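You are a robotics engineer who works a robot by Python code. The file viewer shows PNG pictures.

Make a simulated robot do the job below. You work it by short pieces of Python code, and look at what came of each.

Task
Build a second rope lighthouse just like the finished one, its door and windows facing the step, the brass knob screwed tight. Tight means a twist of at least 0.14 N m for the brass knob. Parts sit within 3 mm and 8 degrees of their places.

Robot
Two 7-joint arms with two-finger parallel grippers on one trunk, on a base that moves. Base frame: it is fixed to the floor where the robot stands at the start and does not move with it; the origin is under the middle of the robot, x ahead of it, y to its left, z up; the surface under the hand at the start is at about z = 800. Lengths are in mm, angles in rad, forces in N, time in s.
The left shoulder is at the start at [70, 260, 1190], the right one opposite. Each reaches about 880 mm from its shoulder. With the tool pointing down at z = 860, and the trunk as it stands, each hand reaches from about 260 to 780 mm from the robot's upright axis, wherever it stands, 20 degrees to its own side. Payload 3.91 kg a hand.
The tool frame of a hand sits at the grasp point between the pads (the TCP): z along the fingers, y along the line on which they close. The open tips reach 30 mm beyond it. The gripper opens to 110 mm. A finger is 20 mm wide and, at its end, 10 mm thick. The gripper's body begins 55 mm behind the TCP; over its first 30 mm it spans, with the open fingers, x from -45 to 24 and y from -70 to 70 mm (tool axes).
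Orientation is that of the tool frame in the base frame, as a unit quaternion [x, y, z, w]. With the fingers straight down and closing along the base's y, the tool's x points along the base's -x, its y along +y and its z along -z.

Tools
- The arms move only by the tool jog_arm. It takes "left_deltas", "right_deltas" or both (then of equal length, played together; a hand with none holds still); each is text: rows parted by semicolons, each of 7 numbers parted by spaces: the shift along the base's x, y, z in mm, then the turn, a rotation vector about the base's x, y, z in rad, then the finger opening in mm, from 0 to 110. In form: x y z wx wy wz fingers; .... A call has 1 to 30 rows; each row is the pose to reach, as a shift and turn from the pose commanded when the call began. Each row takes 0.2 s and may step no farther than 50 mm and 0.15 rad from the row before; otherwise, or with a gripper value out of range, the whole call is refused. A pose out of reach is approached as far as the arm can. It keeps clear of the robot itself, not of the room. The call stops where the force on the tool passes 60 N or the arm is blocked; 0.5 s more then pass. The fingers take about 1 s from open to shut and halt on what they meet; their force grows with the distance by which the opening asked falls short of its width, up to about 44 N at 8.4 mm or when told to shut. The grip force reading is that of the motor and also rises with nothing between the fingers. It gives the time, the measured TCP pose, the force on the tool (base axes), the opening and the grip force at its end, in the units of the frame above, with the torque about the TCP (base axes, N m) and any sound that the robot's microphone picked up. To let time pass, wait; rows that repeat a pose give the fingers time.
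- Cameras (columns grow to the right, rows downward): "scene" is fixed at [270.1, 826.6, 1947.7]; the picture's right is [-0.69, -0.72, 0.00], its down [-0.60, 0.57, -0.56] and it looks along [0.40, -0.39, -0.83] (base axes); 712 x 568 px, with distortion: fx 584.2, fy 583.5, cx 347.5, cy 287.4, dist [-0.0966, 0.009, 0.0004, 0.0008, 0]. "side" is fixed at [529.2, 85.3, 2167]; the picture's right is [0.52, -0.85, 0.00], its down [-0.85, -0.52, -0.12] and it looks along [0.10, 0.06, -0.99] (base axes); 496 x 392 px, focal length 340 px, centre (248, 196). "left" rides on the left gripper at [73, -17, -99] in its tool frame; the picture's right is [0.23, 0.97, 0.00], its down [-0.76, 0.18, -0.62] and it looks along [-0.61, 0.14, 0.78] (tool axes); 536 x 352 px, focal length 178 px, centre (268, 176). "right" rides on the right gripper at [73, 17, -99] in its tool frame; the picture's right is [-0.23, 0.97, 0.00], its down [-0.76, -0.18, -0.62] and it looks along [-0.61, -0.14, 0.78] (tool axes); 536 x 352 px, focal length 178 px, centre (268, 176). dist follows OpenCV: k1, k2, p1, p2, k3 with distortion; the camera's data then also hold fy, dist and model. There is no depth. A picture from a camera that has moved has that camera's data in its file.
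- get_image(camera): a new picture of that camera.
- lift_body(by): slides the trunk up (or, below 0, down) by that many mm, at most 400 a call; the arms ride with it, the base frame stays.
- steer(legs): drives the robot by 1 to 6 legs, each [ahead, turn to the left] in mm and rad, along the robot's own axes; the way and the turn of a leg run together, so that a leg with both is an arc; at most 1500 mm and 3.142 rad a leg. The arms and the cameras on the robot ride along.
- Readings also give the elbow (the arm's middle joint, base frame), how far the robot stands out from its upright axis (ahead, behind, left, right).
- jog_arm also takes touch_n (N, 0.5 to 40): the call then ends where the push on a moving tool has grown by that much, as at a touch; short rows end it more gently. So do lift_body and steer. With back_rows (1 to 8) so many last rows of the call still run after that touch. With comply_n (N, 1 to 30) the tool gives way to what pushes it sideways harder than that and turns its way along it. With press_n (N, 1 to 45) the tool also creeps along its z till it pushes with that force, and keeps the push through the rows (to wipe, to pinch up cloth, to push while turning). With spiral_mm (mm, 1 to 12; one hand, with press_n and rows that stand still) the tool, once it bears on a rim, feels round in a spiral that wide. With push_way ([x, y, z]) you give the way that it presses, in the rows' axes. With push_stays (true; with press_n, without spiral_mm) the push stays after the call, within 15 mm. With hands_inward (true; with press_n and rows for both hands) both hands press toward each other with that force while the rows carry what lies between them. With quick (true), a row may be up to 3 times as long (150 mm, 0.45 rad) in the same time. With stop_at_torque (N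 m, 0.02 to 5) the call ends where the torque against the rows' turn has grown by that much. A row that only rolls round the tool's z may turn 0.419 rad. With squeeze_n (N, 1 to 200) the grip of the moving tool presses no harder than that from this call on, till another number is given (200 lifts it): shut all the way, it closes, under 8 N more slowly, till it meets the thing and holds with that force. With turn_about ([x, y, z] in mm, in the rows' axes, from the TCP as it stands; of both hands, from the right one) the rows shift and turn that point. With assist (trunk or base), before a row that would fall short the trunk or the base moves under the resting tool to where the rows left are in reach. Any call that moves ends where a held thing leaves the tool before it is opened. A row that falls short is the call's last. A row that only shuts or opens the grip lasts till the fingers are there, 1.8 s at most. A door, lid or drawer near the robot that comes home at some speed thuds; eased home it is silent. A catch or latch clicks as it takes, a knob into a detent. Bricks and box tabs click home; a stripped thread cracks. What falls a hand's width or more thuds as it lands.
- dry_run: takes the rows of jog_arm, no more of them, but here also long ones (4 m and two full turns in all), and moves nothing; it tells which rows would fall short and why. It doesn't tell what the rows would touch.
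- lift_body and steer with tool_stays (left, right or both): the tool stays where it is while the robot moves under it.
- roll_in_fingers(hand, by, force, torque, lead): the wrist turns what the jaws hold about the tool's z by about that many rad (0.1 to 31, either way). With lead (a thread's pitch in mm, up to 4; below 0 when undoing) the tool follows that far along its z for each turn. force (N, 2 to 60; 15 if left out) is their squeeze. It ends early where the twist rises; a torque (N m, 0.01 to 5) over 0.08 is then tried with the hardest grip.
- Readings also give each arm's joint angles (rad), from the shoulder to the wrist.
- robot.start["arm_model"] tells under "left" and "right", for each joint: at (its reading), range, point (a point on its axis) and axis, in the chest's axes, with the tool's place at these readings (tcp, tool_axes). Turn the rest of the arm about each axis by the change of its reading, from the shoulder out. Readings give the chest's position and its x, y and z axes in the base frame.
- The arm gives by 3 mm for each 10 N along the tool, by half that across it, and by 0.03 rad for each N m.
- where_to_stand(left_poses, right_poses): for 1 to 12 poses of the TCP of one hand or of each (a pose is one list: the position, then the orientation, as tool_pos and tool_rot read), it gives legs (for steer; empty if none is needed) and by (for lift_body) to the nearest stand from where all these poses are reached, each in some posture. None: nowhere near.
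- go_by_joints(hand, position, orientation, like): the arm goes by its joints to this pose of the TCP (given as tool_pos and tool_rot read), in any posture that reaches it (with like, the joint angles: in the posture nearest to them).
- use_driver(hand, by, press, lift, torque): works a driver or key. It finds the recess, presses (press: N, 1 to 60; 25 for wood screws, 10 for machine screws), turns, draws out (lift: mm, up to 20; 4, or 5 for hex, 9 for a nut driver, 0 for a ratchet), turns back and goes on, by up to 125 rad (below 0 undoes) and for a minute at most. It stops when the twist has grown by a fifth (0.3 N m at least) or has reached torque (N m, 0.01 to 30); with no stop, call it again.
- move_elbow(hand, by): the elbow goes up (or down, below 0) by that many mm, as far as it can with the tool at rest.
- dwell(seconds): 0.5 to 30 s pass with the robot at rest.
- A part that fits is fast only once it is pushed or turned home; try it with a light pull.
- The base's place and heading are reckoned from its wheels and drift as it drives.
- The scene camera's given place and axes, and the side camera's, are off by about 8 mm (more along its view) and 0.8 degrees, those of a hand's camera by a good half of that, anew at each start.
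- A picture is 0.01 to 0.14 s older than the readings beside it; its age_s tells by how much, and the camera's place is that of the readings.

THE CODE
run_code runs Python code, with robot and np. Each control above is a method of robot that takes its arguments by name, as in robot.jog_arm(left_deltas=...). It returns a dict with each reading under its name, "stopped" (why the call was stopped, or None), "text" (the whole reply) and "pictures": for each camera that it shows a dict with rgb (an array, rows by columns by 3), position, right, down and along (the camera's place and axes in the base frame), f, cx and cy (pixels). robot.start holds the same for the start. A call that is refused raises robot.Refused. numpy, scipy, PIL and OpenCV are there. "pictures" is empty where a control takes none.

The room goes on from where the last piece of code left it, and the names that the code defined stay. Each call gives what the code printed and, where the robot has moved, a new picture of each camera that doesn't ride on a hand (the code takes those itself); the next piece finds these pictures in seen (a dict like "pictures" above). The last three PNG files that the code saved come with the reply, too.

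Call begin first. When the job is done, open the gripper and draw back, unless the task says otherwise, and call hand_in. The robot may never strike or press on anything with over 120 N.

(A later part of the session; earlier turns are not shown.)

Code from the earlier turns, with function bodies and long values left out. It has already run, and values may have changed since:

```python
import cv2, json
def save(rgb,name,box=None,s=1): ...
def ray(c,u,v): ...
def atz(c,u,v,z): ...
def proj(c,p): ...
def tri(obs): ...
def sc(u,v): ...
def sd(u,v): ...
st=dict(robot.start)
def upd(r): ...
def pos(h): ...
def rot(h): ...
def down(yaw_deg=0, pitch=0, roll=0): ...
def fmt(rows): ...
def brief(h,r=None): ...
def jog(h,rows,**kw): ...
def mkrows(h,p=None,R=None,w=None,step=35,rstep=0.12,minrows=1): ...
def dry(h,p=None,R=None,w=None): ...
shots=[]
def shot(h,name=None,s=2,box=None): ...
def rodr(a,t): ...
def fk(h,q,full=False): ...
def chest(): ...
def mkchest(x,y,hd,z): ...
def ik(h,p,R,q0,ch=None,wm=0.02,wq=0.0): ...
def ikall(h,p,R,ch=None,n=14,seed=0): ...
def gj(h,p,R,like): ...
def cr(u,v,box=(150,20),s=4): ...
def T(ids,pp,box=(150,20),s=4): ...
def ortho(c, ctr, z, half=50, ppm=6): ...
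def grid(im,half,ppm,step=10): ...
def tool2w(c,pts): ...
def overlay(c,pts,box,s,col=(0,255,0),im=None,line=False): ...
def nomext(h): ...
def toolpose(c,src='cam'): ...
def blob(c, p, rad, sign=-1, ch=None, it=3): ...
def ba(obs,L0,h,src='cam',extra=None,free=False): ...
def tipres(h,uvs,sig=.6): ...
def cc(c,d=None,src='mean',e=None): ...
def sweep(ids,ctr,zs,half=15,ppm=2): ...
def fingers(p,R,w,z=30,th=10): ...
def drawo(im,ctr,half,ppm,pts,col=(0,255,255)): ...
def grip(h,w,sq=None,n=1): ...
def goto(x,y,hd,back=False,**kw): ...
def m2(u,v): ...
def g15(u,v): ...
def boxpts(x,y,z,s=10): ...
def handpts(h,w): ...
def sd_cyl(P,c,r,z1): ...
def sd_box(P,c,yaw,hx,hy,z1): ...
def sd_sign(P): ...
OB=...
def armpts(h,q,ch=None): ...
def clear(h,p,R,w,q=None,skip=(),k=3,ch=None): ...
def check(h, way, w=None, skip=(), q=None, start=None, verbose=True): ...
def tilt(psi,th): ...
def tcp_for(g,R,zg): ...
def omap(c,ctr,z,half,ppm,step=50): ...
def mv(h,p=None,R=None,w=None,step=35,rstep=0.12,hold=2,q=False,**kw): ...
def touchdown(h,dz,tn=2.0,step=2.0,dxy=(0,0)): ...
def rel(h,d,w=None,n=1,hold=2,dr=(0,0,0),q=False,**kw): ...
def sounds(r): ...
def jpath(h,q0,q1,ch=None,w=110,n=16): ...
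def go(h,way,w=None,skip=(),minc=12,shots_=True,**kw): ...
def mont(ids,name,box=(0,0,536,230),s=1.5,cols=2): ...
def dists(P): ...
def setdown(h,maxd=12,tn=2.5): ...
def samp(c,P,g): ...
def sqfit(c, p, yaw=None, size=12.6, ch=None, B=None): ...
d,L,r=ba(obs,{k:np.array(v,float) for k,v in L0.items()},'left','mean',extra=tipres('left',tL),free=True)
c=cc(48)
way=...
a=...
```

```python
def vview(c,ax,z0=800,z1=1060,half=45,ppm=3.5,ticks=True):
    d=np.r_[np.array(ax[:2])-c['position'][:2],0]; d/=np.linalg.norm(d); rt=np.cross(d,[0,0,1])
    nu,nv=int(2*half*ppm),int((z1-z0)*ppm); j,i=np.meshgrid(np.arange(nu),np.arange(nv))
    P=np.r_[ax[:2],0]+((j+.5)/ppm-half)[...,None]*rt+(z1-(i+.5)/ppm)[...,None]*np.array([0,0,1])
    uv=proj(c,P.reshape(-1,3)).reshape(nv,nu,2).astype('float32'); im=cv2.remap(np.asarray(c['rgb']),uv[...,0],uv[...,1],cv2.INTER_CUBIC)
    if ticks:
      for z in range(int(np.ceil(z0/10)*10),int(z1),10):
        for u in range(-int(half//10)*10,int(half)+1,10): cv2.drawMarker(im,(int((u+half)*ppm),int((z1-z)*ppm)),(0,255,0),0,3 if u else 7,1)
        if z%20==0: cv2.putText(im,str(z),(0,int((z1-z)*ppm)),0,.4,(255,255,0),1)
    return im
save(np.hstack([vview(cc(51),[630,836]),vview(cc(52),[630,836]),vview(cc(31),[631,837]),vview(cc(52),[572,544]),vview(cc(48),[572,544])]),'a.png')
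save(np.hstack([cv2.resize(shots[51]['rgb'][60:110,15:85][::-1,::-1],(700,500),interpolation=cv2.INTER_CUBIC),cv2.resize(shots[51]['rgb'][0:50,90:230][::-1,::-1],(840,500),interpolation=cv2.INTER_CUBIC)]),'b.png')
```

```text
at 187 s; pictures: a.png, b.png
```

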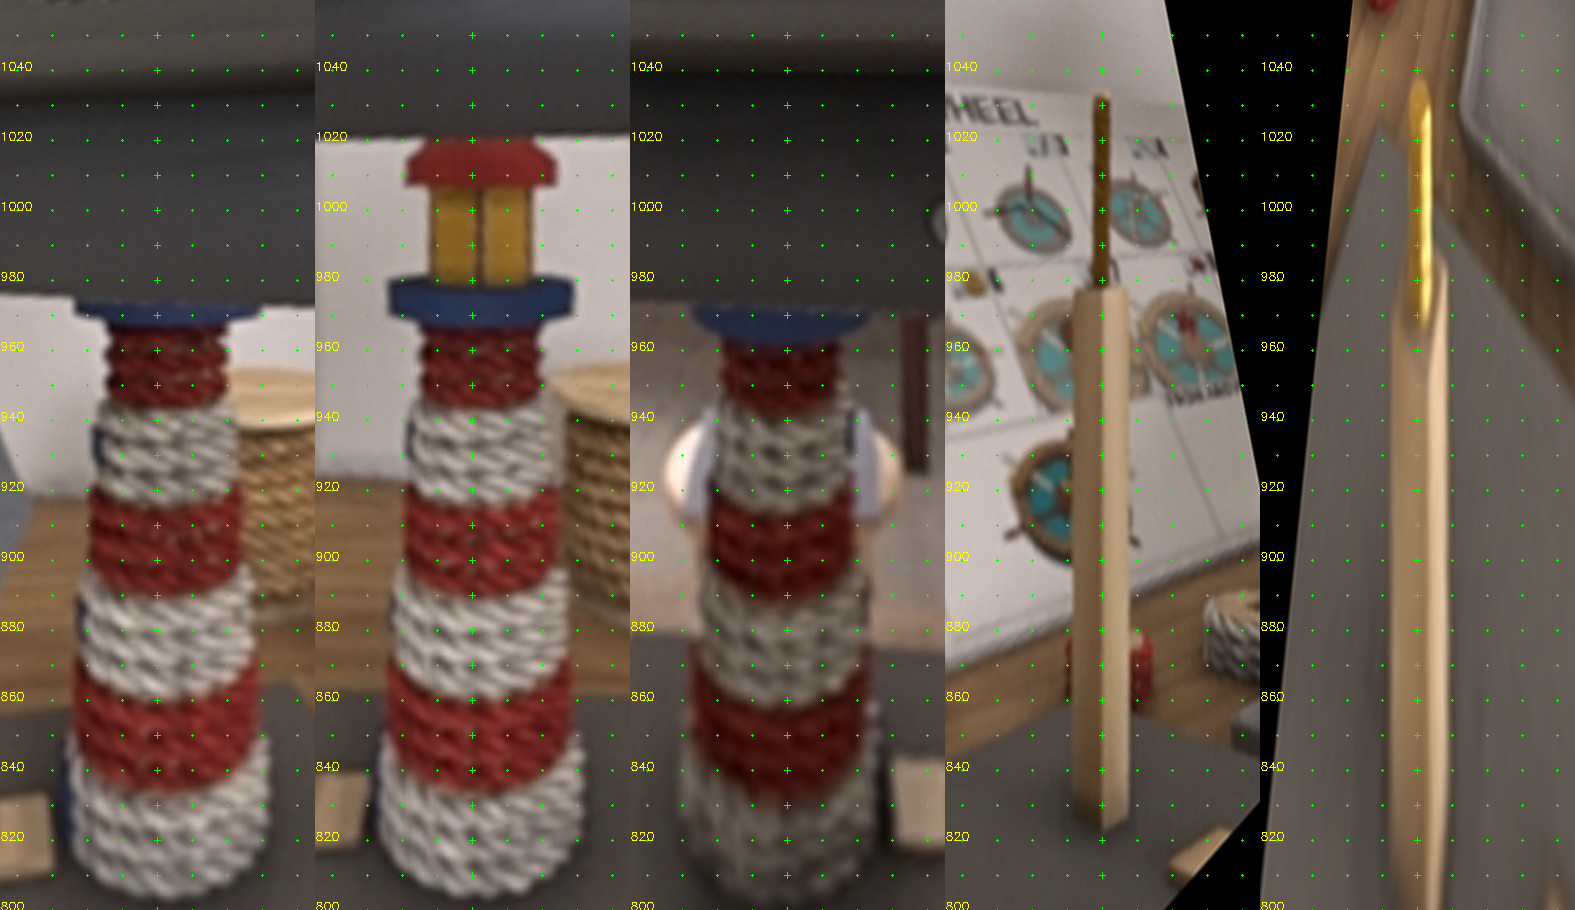

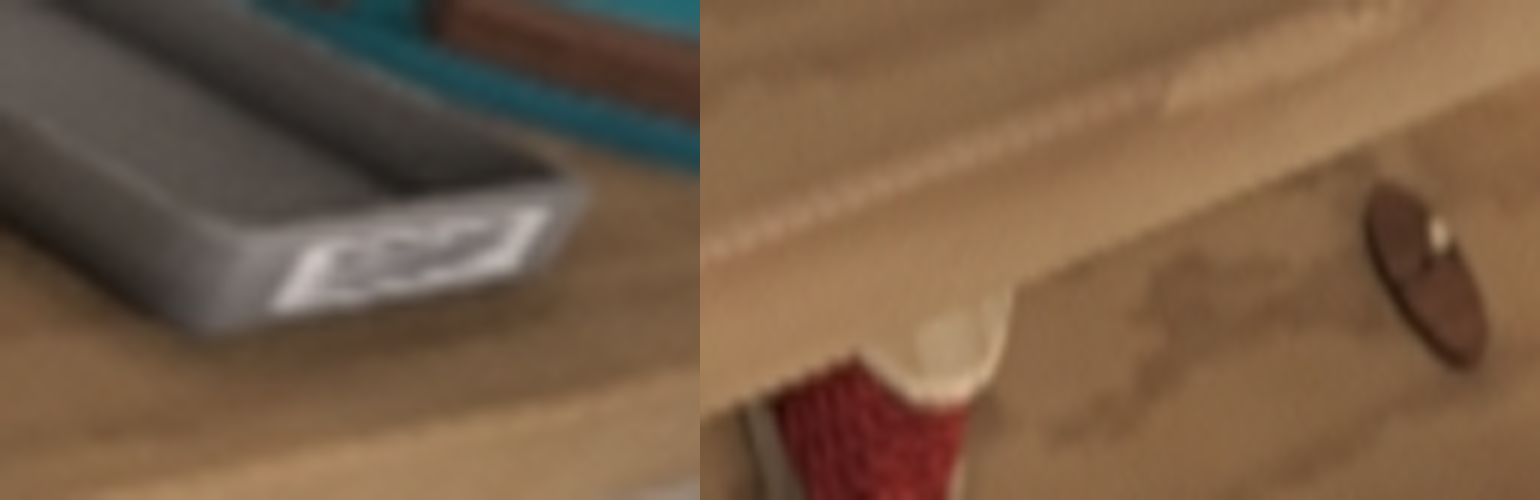

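```python
OB['plate']=('b',[572,544],-9,62,62,826); OB['fplate']=('b',[631,837],-4,64,64,826); OB['post']=('c',[572,544],9,1034)
a=go('left',[([490,780,1000],down(-30,25)),([520,700,950],down(-30,0)),([545,690,900],down(-10,0)),([545,690,900],down(-70,0)),([560,690,900],down(-150,0)),([560,690,900],down(-190,0))])
mont(a[2:],'a.png'); kn=a
```

```text
[ 490.  780. 1000.] ikerr 0.0 margin 0.43 [ 1.69  1.64 -1.81  1.92 -1.04  0.06  1.34] [(('fing', 'fin'), 54.2), (('body', 'fin'), 62.5), (('arm', 'lwall'), 103.4)]
[520. 700. 950.] ikerr 0.0 margin 0.17 [ 1.67  1.16 -1.94  1.86 -1.29 -0.04  1.74] [(('body', 'fin'), 51.1), (('fing', 'fin'), 57.4), (('body', 'post'), 78.3)]
[545. 690. 900.] ikerr 0.0 margin 0.29 [ 1.54  1.07 -1.94  1.72 -1.18 -0.07  2.05] [(('fing', 'plate'), 45.8), (('fing', 'fplate'), 50.3), (('body', 'post'), 60.4)]
[545. 690. 900.] ikerr 0.0 margin 0.30 [ 1.57  1.06 -1.99  1.72 -1.15 -0.06  1.01] [(('fing', 'plate'), 45.7), (('fing', 'fplate'), 50.0), (('body', 'post'), 56.3)]
[560. 690. 900.] ikerr 0.0 margin 0.31 [ 1.58  1.03 -2.01  1.66 -1.14 -0.03 -0.41] [(('cam', 'fin'), 21.5), (('fing', 'plate'), 49.9), (('fing', 'R2'), 52.8)]
[560. 690. 900.] ikerr 0.0 margin 0.32 [ 1.58  1.03 -2.01  1.66 -1.14 -0.03 -1.1 ] [(('cam', 'fin'), 45.3), (('fing', 'plate'), 46.4), (('fing', 'fplate'), 49.1)]
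left t 188.7 pos [489.1 782.6 998.7] ypr [-30.36 -24.89   0.42] F [0.1, 0.3, -0.2] T [0.02, 0.0, 0.0] w 109.9 g 0.1 stop None 
shot 53 left
left t 190.4 pos [521.5 698.1 951.6] ypr [-29.91   0.16  -0.28] F [0.3, 1.1, 0.1] T [0.03, 0.02, -0.01] w 109.9 g 0.0 stop None 
shot 54 left
left t 191.7 pos [544.7 690.  899.5] ypr [-10.1   -0.24  -0.09] F [0.2, -0.4, 0.2] T [0.02, 0.01, 0.0] w 109.9 g 0.0 stop None 
shot 55 left
left t 194.0 pos [544.6 689.8 899.4] ypr [-70.05   0.     0.  ] F [0.0, 0.9, 0.9] T [-0.01, 0.03, 0.0] w 109.9 g 0.1 stop None 
shot 56 left
left t 197.0 pos [559.5 690.6 900.4] ypr [-149.84    0.08    0.14] F [0.2, -0.6, 0.4] T [0.03, -0.01, 0.01] w 109.9 g 0.1 stop None 
shot 57 left
left t 198.8 pos [559.6 689.9 898.8] ypr [169.9   -0.1    0.12] F [-0.2, -0.4, -0.1] T [0.03, -0.04, 0.01] w 109.9 g 0.1 stop None 
shot 58 left
[1.712, 1.007, -2.178, 1.695, -1.08, 0.019, -1.063] [379.1, 791.3, 1276.5]
at 199 s; pictures: scene, side, a.png
```

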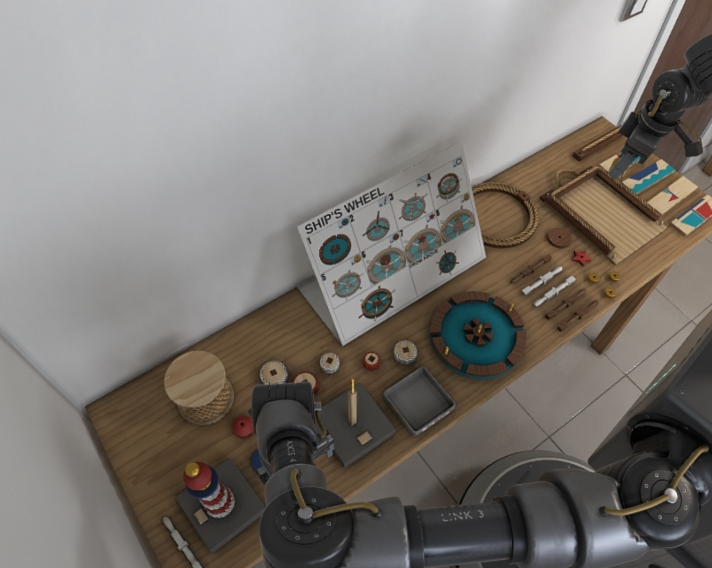

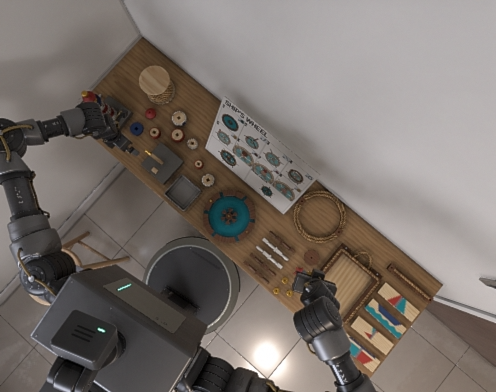

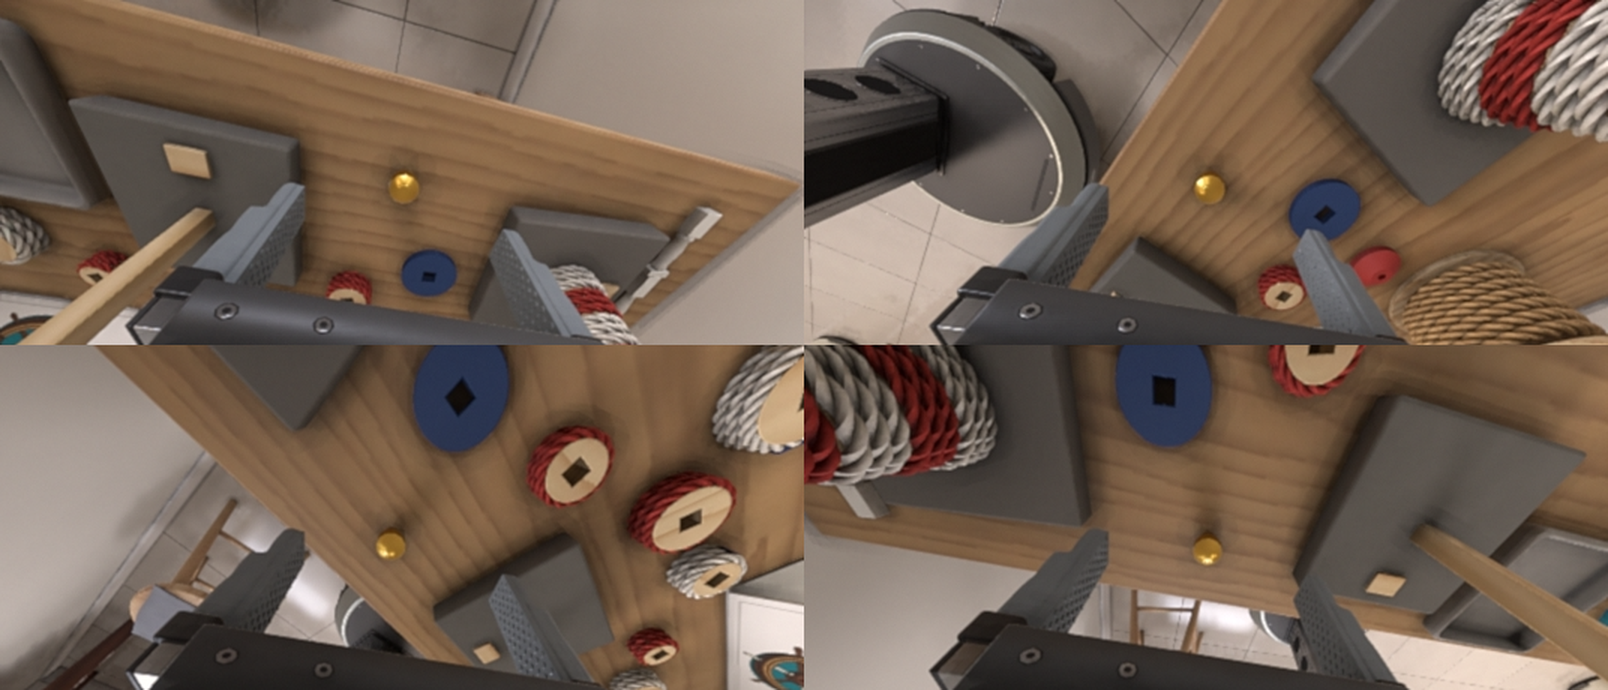

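```python
o=[(55,g15(404,188)),(56,g15(1209,189)),(57,g15(391,546)),(58,g15(1208,551)),(49,g15(445,137))]
pk,e=tri([(cc(i),*uv) for i,uv in o]); print(pk,e)
save(np.vstack([np.hstack([vview(cc(i),pk,790,840,25,7) for i in (51,50,55,58)]),np.hstack([grid(ortho(cc(i),pk,pk[2],25,7),25,7) for i in (55,56,57,58)])]),'a.png')
print(sqfit(cc(57),[662,641,823]),sqfit(cc(57),[702,556,823]),sqfit(cc(58),[638,719,807.5],ch=2))
```

```text
[545.17 689.58 817.21] [0.23 0.45 0.5  0.37 0.69]
(array([661.1 , 641.86, 823.  ]), np.float64(5.767786096280969), np.float64(12.11707932563015), np.float64(0.10724924538555303)) (array([701.17, 555.63, 823.  ]), np.float64(-12.478512333696576), np.float64(11.877041447580487), np.float64(0.1663916986406017)) (array([636.99, 719.15, 807.5 ]), np.float64(-2.866562661698616), np.float64(12.305673305303992), np.float64(0.10485280947071042))
at 199 s; pictures: a.png
```

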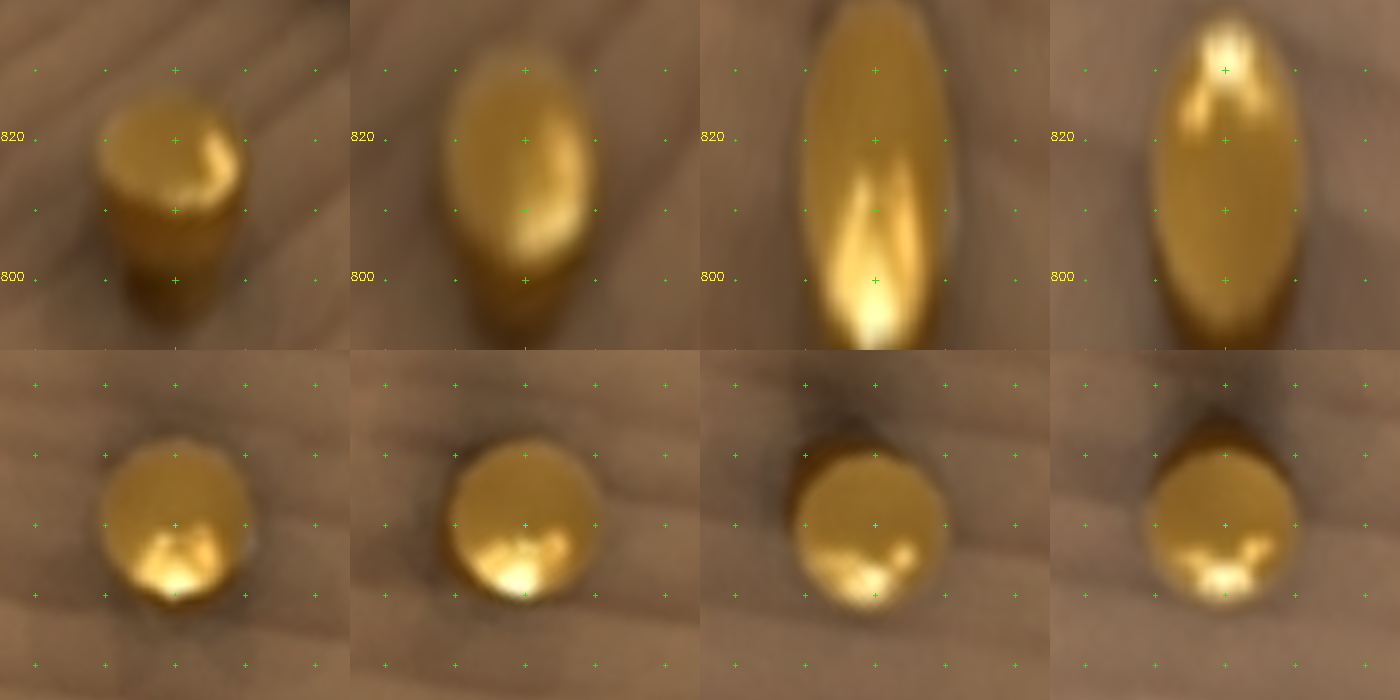

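```python
OFF=np.array([-1.3,0,0])
r=upd(robot.lift_body(by=-40)); brief('left')
R=down(-190)
mv('left',[545,689.6,865],R,w=45,step=15)
mv('left',[545.2,689.6,836],R,step=8,touch_n=3.5)
c=cc(shot('left')); save(grid(ortho(c,c['tp'],817,25,10),25,10),'a.png'); print(c['tp'])
check('left',[([550,690,900],R),([690,660,920],R),([765,510,900],down(-170)),([765,505,836],down(-170))],w=40,skip=('knob','table'))
```

```text
left t 199.9 pos [558.9 689.  860.6] ypr [170.02   0.01   0.11] F [-0.7, -0.2, 0.3] T [-0.01, 0.01, -0.03] w 109.9 g 0.0 stop None 
left t 201.2 pos [547.  690.9 864.6] ypr [169.9   -0.11   0.01] F [-0.7, -0.5, -0.7] T [0.03, -0.01, 0.03] w 90.0 g 0.1 stop None 
left t 203.3 pos [545.2 690.  836.9] ypr [169.9   -0.01  -0.11] F [0.0, -0.2, 0.0] T [0.0, -0.01, 0.01] w 46.4 g 0.0 stop None 
shot 59 left
[545.48 689.49 835.44]
[550. 690. 900.] ikerr 0.0 margin 0.25 [ 1.75  1.07 -2.07  1.78 -1.22  0.02 -1.04] [(('fing', 'plate'), 50.0), (('fing', 'blue'), 54.3), (('fing', 'fplate'), 60.0)]
[690. 660. 920.] ikerr 0.0 margin 0.26 [ 1.73  0.68 -2.14  1.17 -1.19  0.29 -1.21] [(('fing', 'R2'), 55.7), (('body', 'post'), 58.7), (('body', 'fin'), 59.9)]
[765. 510. 900.] ikerr 0.1 margin 0.28 [ 1.62  0.22 -2.2   0.71 -1.17  0.49 -0.81] [(('body', 'sign'), 18.7), (('fing', 'sign'), 39.2), (('fing', 'W1'), 47.7)]
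[765. 505. 836.] ikerr 0.1 margin 0.30 [ 1.48  0.15 -2.27  0.55 -1.07  0.53 -0.81] [(('body', 'sign'), 4.0), (('fing', 'W1'), 14.3), (('fing', 'R1'), 22.2)]
at 203 s; pictures: scene, side, a.png
```

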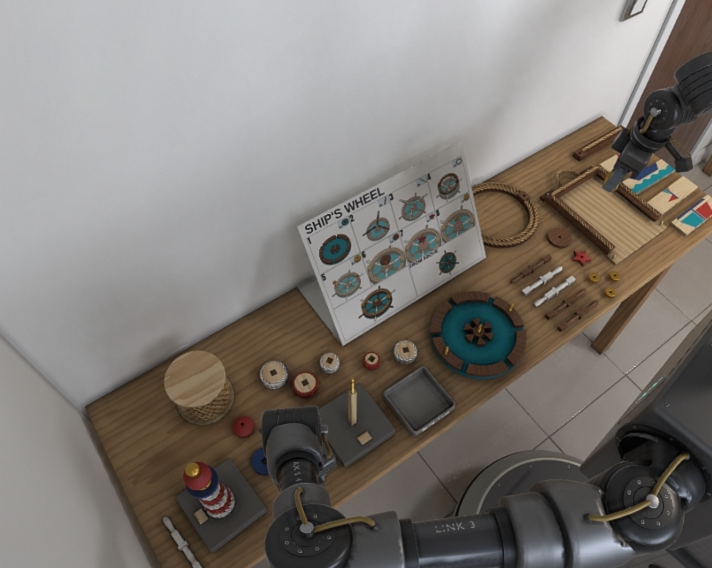

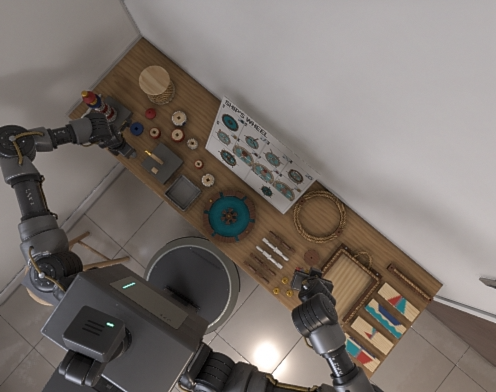

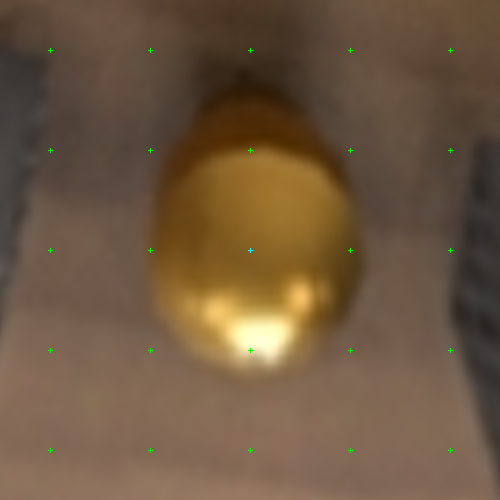

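```python
R2_=down(-220)
way=[([550,690,890],R),([640,680,900],down(-200)),([715,643,880],R2_),([715,643,844],R2_)]
wc=check('left',way,w=38,skip=('knob','table')); print(wc)
r=grip('left',0,15,2); c=shot('left'); k0=c['id']
rel('left',[0,0,20],n=3); c=shot('left'); k1=c['id']
mont([k0,k1],'a.png',(200,90,340,200),5)
```

```text
[550. 690. 890.] ikerr 0.0 margin 0.28 [ 1.74  1.06 -2.1   1.77 -1.18  0.01 -1.04] [(('fing', 'plate'), 60.3), (('body', 'fin'), 63.2), (('body', 'post'), 64.5)]
[640. 680. 900.] ikerr 0.0 margin 0.28 [ 1.72  0.84 -2.1   1.4  -1.17  0.17 -1.34] [(('fing', 'R2'), 44.0), (('body', 'fin'), 46.3), (('fing', 'blue'), 54.9)]
[715. 643. 880.] ikerr 0.0 margin 0.32 [ 1.63  0.56 -2.16  0.99 -1.12  0.34 -1.77] [(('fing', 'R2'), 25.3), (('body', 'spool'), 26.3), (('fing', 'roof'), 32.1)]
[715. 643. 844.] ikerr 0.0 margin 0.38 [ 1.54  0.54 -2.13  0.91 -1.09  0.32 -1.8 ] [(('fing', 'R2'), 7.9), (('fing', 'roof'), 11.5), (('body', 'spool'), 12.8)]
7.9
left t 205.9 pos [544.7 689.6 836.9] ypr [169.79  -0.12  -0.1 ] F [-0.5, 1.2, 0.2] T [0.03, -0.01, 0.0] w 21.0 g 12.9 stop None 
shot 60 left
left [544.  690.6 855.4] F [0.8, 0.3, 0.0] mean [-0.51, -0.09, -0.4] T [-0.03, 0.02, -0.04] w 21.0 stop None []
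shot 61 left
at 207 s; pictures: scene, side, a.png
```

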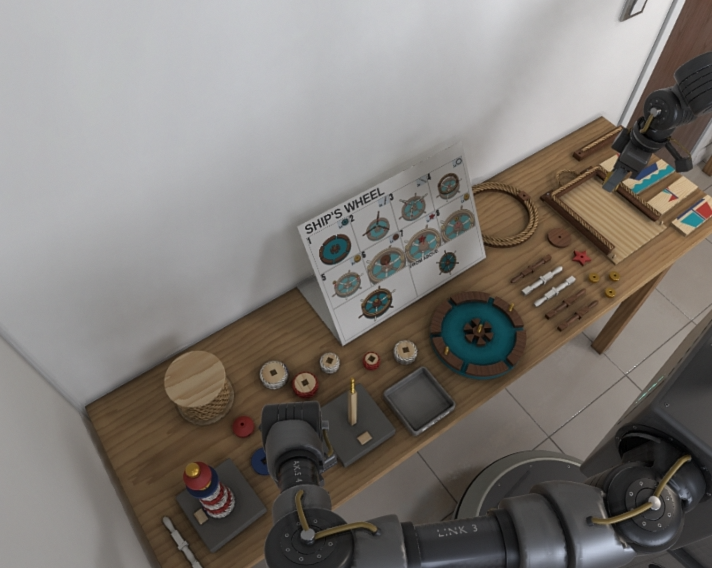

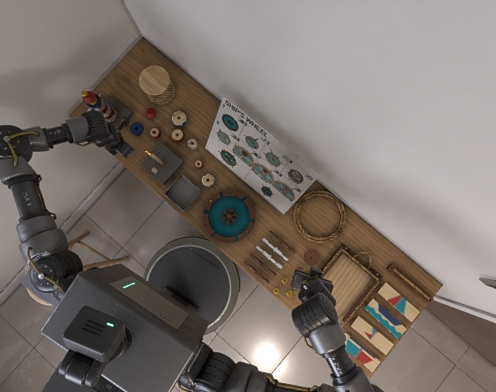

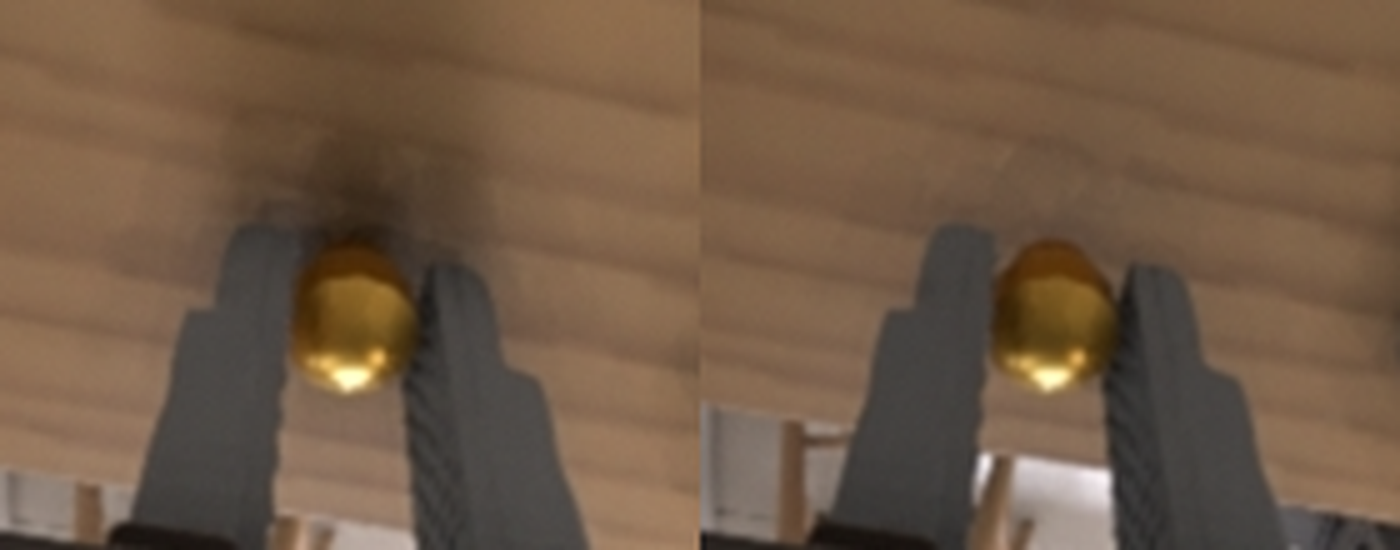

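```python
del OB['knob']
R2_=down(-210)
a=go('left',[([550,690,895],R),([640,680,900],down(-200)),([715,641,880],R2_)],w=0,shots_=False)
print(clear('left',np.array([715,641,836.]),R2_,33,k=5))
mv('left',[715,641,846],R2_,step=10,touch_n=3.5); c=shot('left')
ok=setdown('left',14)
c2=shot('left'); mont([c['id'],c2['id']],'a.png',(150,50,400,220),3)
```

```text
[550. 690. 895.] ikerr 0.0 margin 0.27 [ 1.76  1.06 -2.1   1.77 -1.19  0.02 -1.04] [(('body', 'fin'), 63.2), (('body', 'post'), 64.5), (('fing', 'table'), 65.0)]
[640. 680. 900.] ikerr 0.0 margin 0.28 [ 1.72  0.84 -2.1   1.4  -1.17  0.17 -1.34] [(('fing', 'R2'), 44.5), (('body', 'fin'), 46.3), (('fing', 'blue'), 58.5)]
[715. 641. 880.] ikerr 0.0 margin 0.32 [ 1.63  0.56 -2.14  0.98 -1.13  0.33 -1.6 ] [(('body', 'spool'), 26.5), (('fing', 'R2'), 29.6), (('fing', 'W1'), 39.2)]
left t 208.0 pos [551.6 689.  895.7] ypr [170.6   -0.02  -0.23] F [-0.5, 0.3, -0.2] T [-0.02, -0.03, -0.01] w 21.0 g 13.5 stop None 
left t 209.3 pos [637.5 680.  900. ] ypr [159.96   0.02   0.11] F [0.0, -0.4, -0.6] T [0.02, -0.01, -0.03] w 21.0 g 12.7 stop None 
left t 210.6 pos [716.9 641.2 879. ] ypr [149.73   0.17   0.19] F [0.2, 1.2, -1.2] T [-0.01, 0.0, 0.0] w 21.0 g 12.6 stop None 
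[1.632, 0.552, -2.173, 0.977, -1.108, 0.353, -1.592] [489.1, 662.5, 1228.0]
[(6.0, 'fing', 'table'), (12.3, 'fing', 'roof'), (13.2, 'body', 'spool'), (13.7, 'fing', 'R2'), (22.3, 'fing', 'R1')]
left t 212.5 pos [715.8 640.6 846.4] ypr [149.73   0.17   0.19] F [0.4, -0.5, -1.8] T [0.04, -0.01, 0.01] w 21.0 g 13.3 stop None 
shot 62 left
left t 215.5 pos [715.3 640.7 835.9] ypr [149.73   0.17   0.19] F [-0.1, 0.1, 0.3] T [0.0, 0.0, 0.01] w 21.0 g 13.0 stop stopped in row 13 (left hand): the force on the tool changed by as much as was asked; the commanded pose now lies on the row's line, as far along as the tool got 
left [715.3 640.7 835.9] F [0.0, -0.8, -0.1] mean [-0.48, 0.04, 0.59] T [0.0, 0.04, 0.0] w 21.0 stop None []
left [715.3 640.7 835.9] F [-0.5, -0.6, 2.3] mean [-0.2, 0.01, 2.36] T [0.02, -0.03, -0.02] w 21.0 stop None []
shot 63 left
at 217 s; pictures: scene, side, a.png
```

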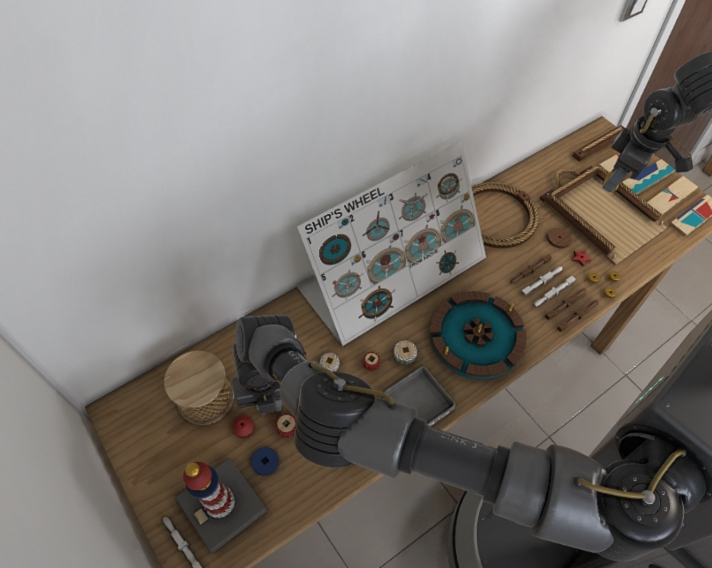

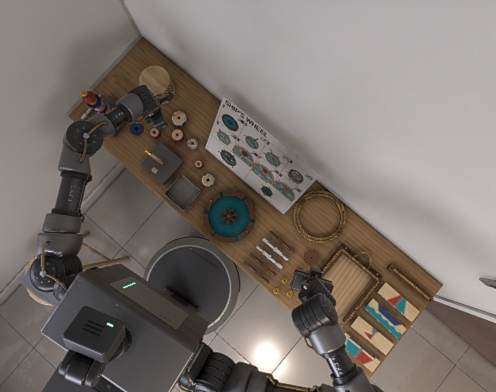

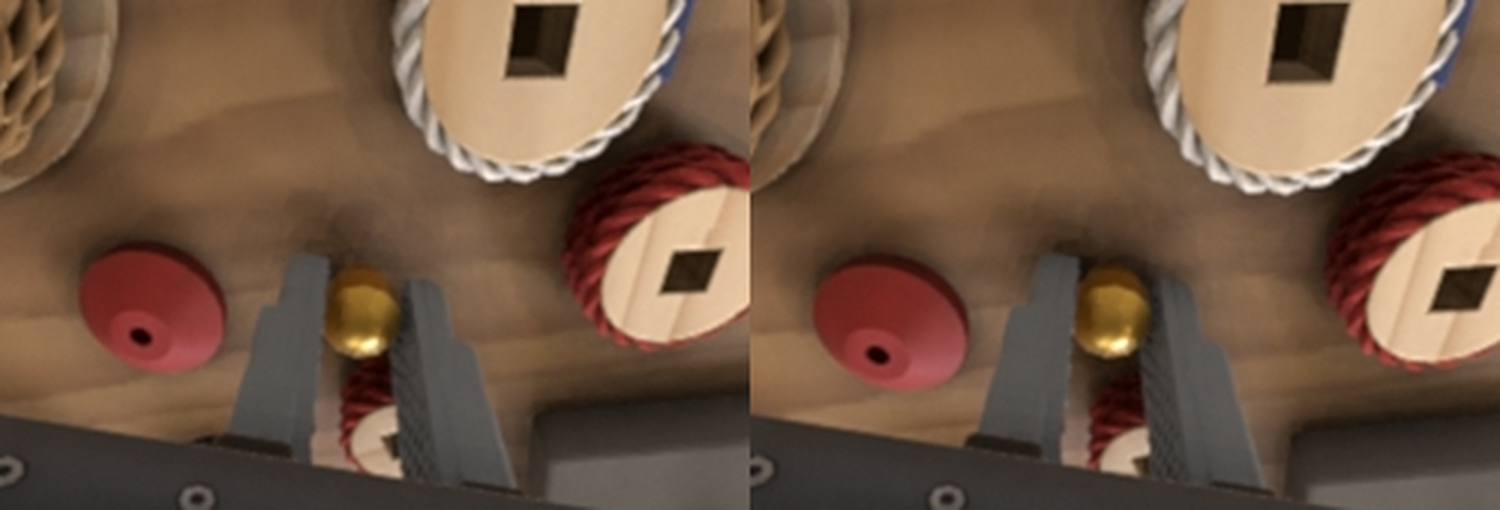

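```python
rel('left',[0,0,0.5],w=33,hold=4)
mv('left',pos('left')+[0,0,65],step=15)
OB['knob']=('c',[716.5,641],11,822)
rel('left',[0,0,0],w=74,hold=6)
a=go('left',[([764,588,895],down(-165))])
c=cc(a[-1]); print(sqfit(c,[764,588,823]))
mont(a,'a.png',cols=1,s=2)
save(np.hstack([omap(cc(i),(572,544),826,90,4,20) for i in(58,55)]),'b.png')
```

```text
left [715.3 640.3 835.8] F [-0.5, -0.5, 0.0] mean [0.11, 0.23, -0.17] T [-0.05, 0.0, 0.03] w 33.1 stop None []
left t 220.5 pos [714.2 640.3 901.1] ypr [149.73   0.05  -0.25] F [0.2, 0.1, -0.3] T [0.0, -0.01, 0.03] w 33.1 g 0.2 stop None 
left [714.7 641.1 900.5] F [1.8, 0.1, 0.0] mean [0.0, -0.13, -0.01] T [-0.01, 0.0, 0.01] w 73.7 stop None []
[764. 588. 895.] ikerr 0.1 margin 0.26 [ 1.58  0.3  -2.21  0.59 -1.19  0.53 -0.91] [(('fing', 'spool'), 33.5), (('fing', 'W1'), 39.8), (('fing', 'R1'), 41.8)]
left t 224.5 pos [762.2 589.3 894.3] ypr [-164.83    0.23    0.03] F [0.1, -0.2, 0.3] T [-0.02, 0.0, 0.0] w 73.7 g 0.1 stop None 
shot 64 left
[1.555, 0.29, -2.121, 0.513, -1.258, 0.466, -0.986] [523.4, 566.7, 1203.4]
(array([765.46, 587.96, 823.  ]), np.float64(-16.759807985713234), np.float64(11.79896795862624), np.float64(0.050501452191722924))
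at 225 s; pictures: scene, side, a.png, b.png
```

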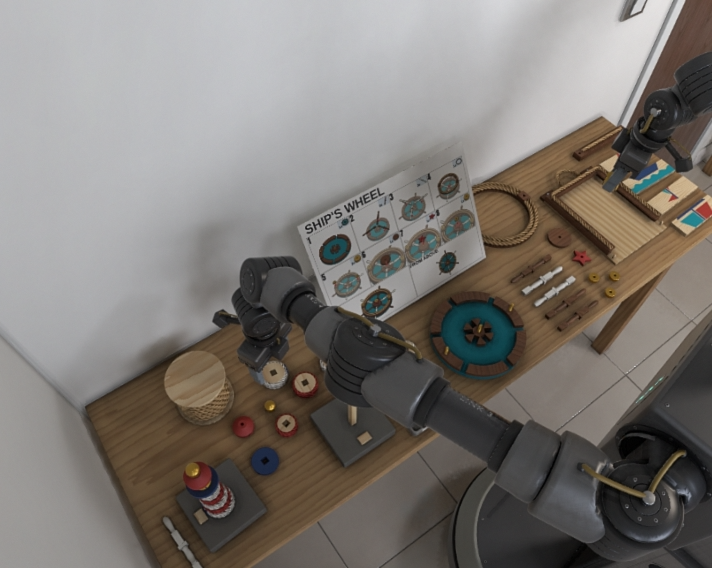

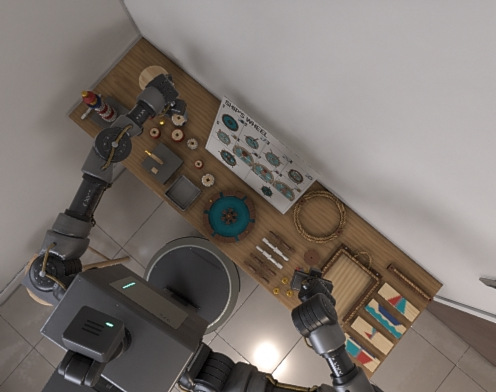

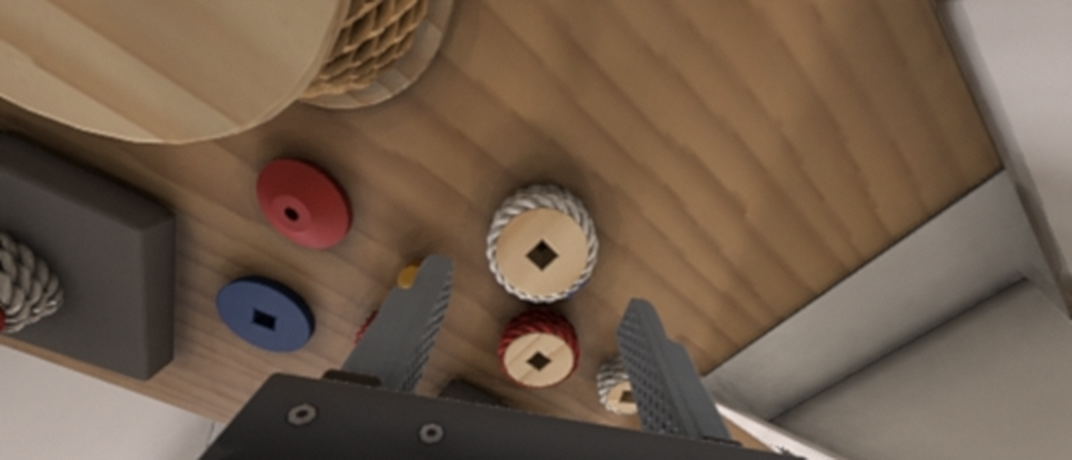

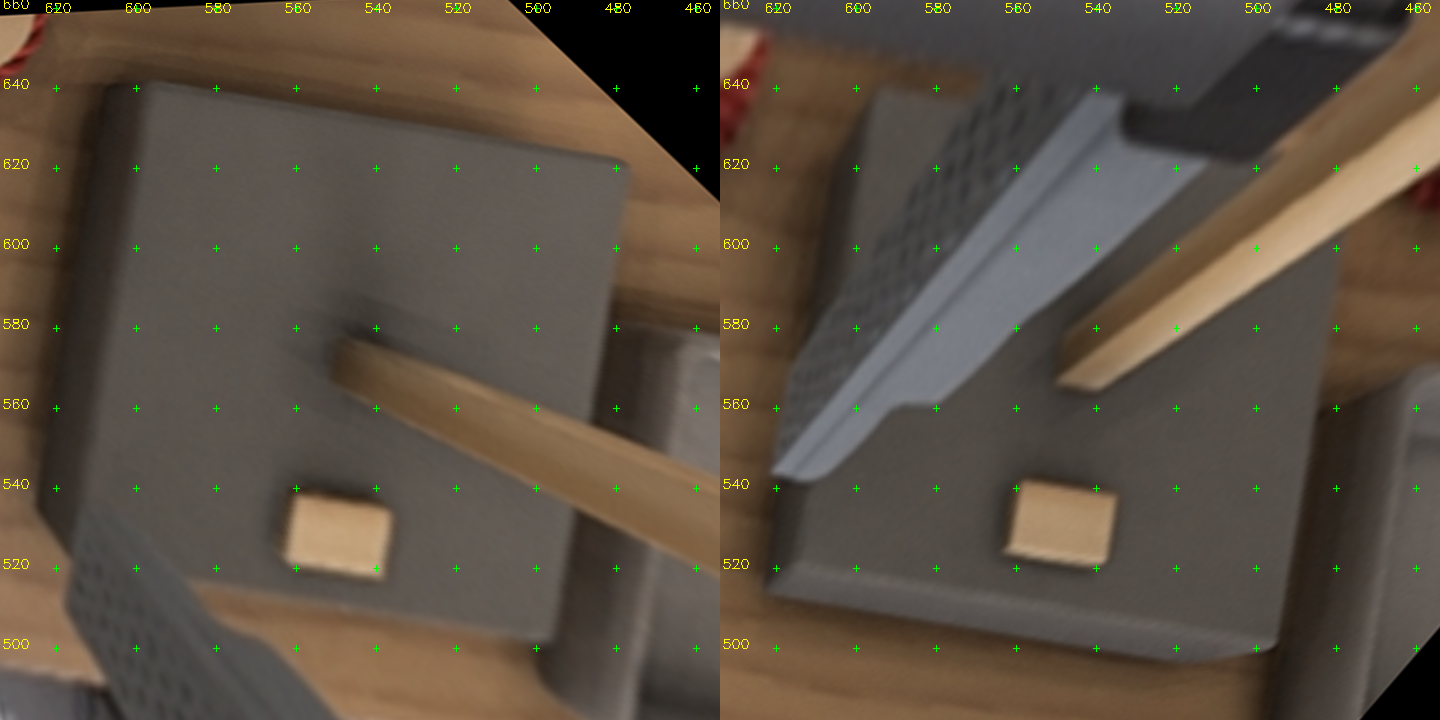

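```python
PY=-9.5; ST=np.array([563,690.])
def inhand(c,p): return c['tR'].inv().apply(np.array(p)-c['tp'])
def pick_top(n,yaw,w,ztop=823,tz=836,sq=18,ch=None,minc=4,pitch=0):
    R=down(yaw,pitch); c=cc(shot('left')); p0=np.r_[OB[n][1],ztop]
    p,y,s,e=sqfit(c,blob(c,p0,7,-1,ch)[1],ch=ch); print('seen',p,y,s,e)
    assert e<.3 and np.linalg.norm(p-p0)<8
    t=tcp_for(np.r_[p[:2],tz-19],R,19)
    cl=clear('left',t,R,w,skip=(n,'table'),k=4); print(cl); assert cl[0][0]>minc
    mv('left',t+[0,0,34],R,w=w,step=15,q=True)
    while abs(st['left_width']-w)>2: rel('left',[0,0,0],hold=2,q=True)
    mv('left',t,R,step=8,touch_n=3.5); assert not st['stopped']
    c=cc(shot('left')); p,y,s,e=sqfit(c,p,y,ch=ch); off=p-c['tp']-(tcp_for([0,0,0],R,19)*-1); off[2]=0; print('off',off,y,e)
    if np.linalg.norm(off)>1.0: rel('left',off)
    grip('left',0,sq,2); c=cc(shot('left')); p,y,s,e=sqfit(c,p,y,ch=ch); print('gripped',p,y,s,e,inhand(c,p))
    gz=c['tp'][2]; ob=OB.pop(n)
    rel('left',[0,0,45],n=4)
    return dict(n=n,y=y,yaw=yaw,gz=gz,ob=ob,w=st['left_width'],shot=c['id'],ih=inhand(c,p),R=c['tR'],p=p)
H=pick_top('W1',-165,74)
yaw2=-165+((PY-180)-(H['y']-90)); print(yaw2)
a=go('left',[([720,620,910],down(-190)),([620,680,905],down(-225)),([*ST,870],down(yaw2))],w=0)
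mont([H['shot']]+a,'a.png')
```

```text
shot 65 left
seen [765.46 587.95 823.  ] -16.664625739306164 11.79947554949155 0.047268673898960376
[(17.4, 'fing', 'knob'), (27.8, 'cam', 'spool'), (31.6, 'body', 'spool'), (37.3, 'fing', 'R1')]
left t 227.8 pos [765.7 588.5 835.2] ypr [-165.3     0.13   -0.1 ] F [-0.2, -0.6, -0.5] T [-0.03, 0.01, -0.02] w 73.7 g 0.0 stop None 
shot 66 left
off [-0.09  0.64  0.  ] -16.49079593493218 0.030152023392192646
left t 229.4 pos [765.7 588.3 836.4] ypr [-165.3     0.13   -0.1 ] F [-0.3, 0.9, 0.1] T [0.0, 0.0, 0.01] w 56.3 g 16.9 stop None 
shot 67 left
gripped [765.61 586.9  823.  ] -16.988828312991178 12.228305870200085 0.03119391606695702 [-0.32  0.2  12.33]
left [765.  587.7 879.6] F [-1.4, 0.6, -0.1] mean [-0.29, 0.15, 0.02] T [0.0, -0.01, 0.0] w 56.3 stop None []
-247.5111716870088
[720. 620. 910.] ikerr 0.0 margin 0.28 [ 1.69  0.54 -2.14  1.02 -1.17  0.35 -1.21] [(('fing', 'R1'), 44.7), (('body', 'spool'), 47.2), (('fing', 'knob'), 47.8)]
[620. 680. 905.] ikerr 0.0 margin 0.31 [ 1.77  0.88 -2.14  1.5  -1.16  0.15 -1.72] [(('body', 'fin'), 46.1), (('fing', 'R2'), 50.7), (('fing', 'knob'), 56.6)]
[563. 690. 870.] ikerr 0.0 margin 0.32 [ 1.69  1.02 -2.1   1.69 -1.14  0.01 -2.08] [(('fing', 'table'), 40.0), (('body', 'fin'), 45.9), (('cam', 'post'), 48.8)]
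left t 232.4 pos [719.6 621.8 911.6] ypr [170.13   0.48   0.19] F [-0.5, -0.4, -0.8] T [-0.01, -0.01, 0.0] w 56.3 g 17.4 stop None 
shot 68 left
left t 234.4 pos [620.7 679.2 905.3] ypr [134.82  -0.59   0.37] F [0.4, 0.3, 0.3] T [0.02, 0.0, 0.0] w 56.3 g 16.7 stop None 
shot 69 left
left t 235.9 pos [565.  687.6 867.3] ypr [112.43   0.48  -0.32] F [-0.4, 0.3, -0.9] T [0.0, -0.01, -0.01] w 56.3 g 17.0 stop None 
shot 70 left
[1.712, 1.011, -2.164, 1.696, -1.079, 0.016, -2.065] [381.8, 794.6, 1241.0]
at 236 s; pictures: scene, side, a.png
```

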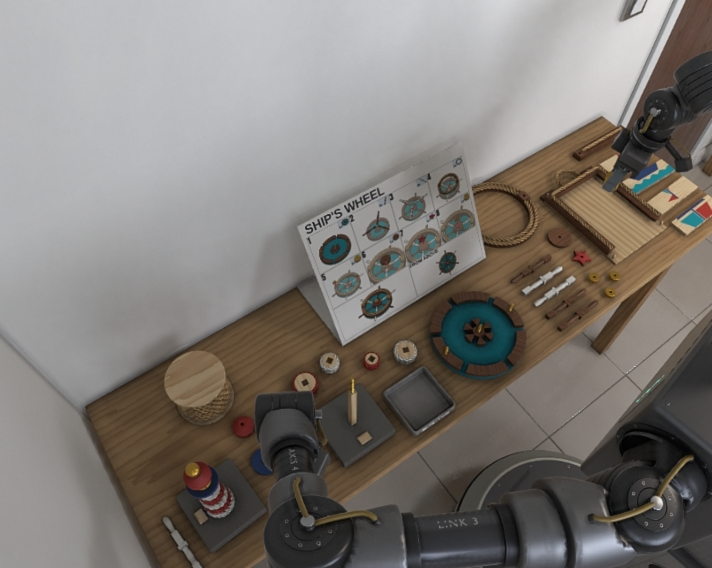

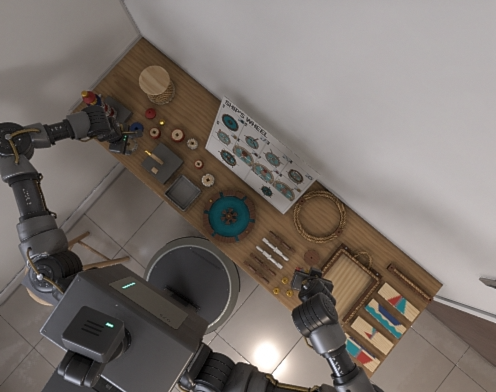

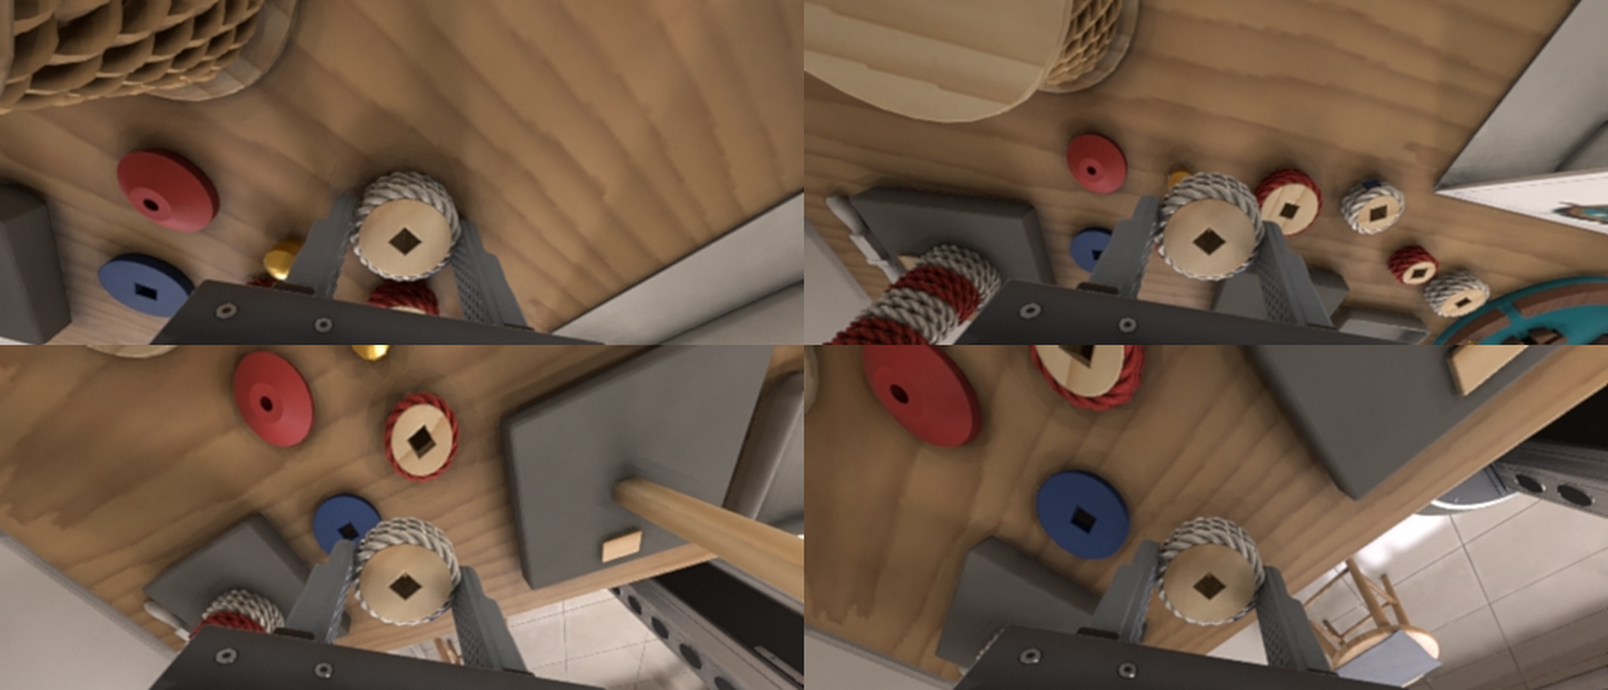

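```python
ST=np.array([558,690.])
def place_top(H,xy,yaw,w,pitch=0):
    R=down(yaw,pitch); t=np.r_[xy,H['gz']+9]
    cl=clear('left',t-[0,0,9],R,w,skip=('table',),k=3); print(cl); assert cl[0][0]>3
    mv('left',t,R,step=12,touch_n=4); assert not st['stopped']
    assert setdown('left',14)
    rel('left',[0,0,0.5],w=w,hold=4)
    p=pos('left'); mv('left',p+[0,0,60],step=15)
    OB[H['n']]=('c',list(p[:2]-OFF[:2]),)+H['ob'][2:]
    c=cc(shot('left')); out=sqfit(c,blob(c,np.r_[p[:2],823],7)[1]); print(out); return out
place_top(H,ST,yaw2,70)
TH=60
Rt=tilt(PY,TH); g=np.r_[ST,817.5]; t=tcp_for(g,Rt,18); print(t)
way=[([545,690,930],down(-189.5)),([520,690,930],tilt(PY,30)),(t+[0,0,70],Rt),(t,Rt)]
check('left',way,w=74,skip=('W1',))
```

```text
[(11.3, 'fing', 'blue'), (45.7, 'fing', 'plate'), (46.5, 'cam', 'post')]
left t 237.4 pos [557.  693.  845.5] ypr [112.43   0.03  -0.16] F [0.1, 0.3, -0.5] T [-0.02, 0.01, 0.03] w 56.3 g 17.0 stop None 
left t 240.5 pos [556.4 690.4 836.3] ypr [112.43   0.03  -0.16] F [0.0, -0.5, 0.4] T [-0.03, 0.04, -0.02] w 56.3 g 16.8 stop stopped in row 13 (left hand): the force on the tool changed by as much as was asked; the commanded pose now lies on the row's line, as far along as the tool got 
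left [556.4 690.4 836.2] F [-0.4, 0.1, 3.1] mean [-0.6, 0.71, 3.0] T [-0.03, 0.06, 0.01] w 56.3 stop None []
left [555.9 690.2 835.2] F [-0.7, -0.2, 0.1] mean [-0.26, 0.0, -0.12] T [-0.01, -0.01, 0.0] w 70.2 stop None []
left t 244.2 pos [557.3 691.  895.8] ypr [112.43  -0.35   0.1 ] F [0.2, -0.1, 0.0] T [-0.02, -0.01, 0.01] w 70.2 g 0.1 stop None 
shot 71 left
(array([555.68, 690.58, 823.  ]), np.float64(-9.080644266829248), np.float64(11.918093955892175), np.float64(0.06388653492032745))
[542.63 692.57 826.5 ]
[545. 690. 930.] ikerr 0.0 margin 0.21 [ 1.85  1.08 -2.11  1.82 -1.26  0.05 -1.  ] [(('body', 'fin'), 51.5), (('cam', 'post'), 61.3), (('fing', 'plate'), 62.4)]
[520. 690. 930.] ikerr 0.0 margin 0.33 [ 1.6   1.49 -1.88  2.19 -0.85 -0.39 -1.18] [(('body', 'post'), 76.9), (('fing', 'plate'), 78.1), (('body', 'fin'), 80.5)]
[542.63 692.57 896.5 ] ikerr 0.1 margin 0.33 [ 0.98  1.5  -1.9   2.1   0.43 -0.42 -1.86] [(('fing', 'plate'), 57.4), (('fing', 'fplate'), 62.5), (('fing', 'table'), 72.8)]
[542.63 692.57 826.5 ] ikerr 0.0 margin 0.50 [ 0.68  1.36 -1.75  1.92  0.58 -0.36 -1.91] [(('fing', 'table'), 2.8), (('body', 'table'), 20.1), (('fing', 'plate'), 23.3)]
at 244 s; pictures: scene, side
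```

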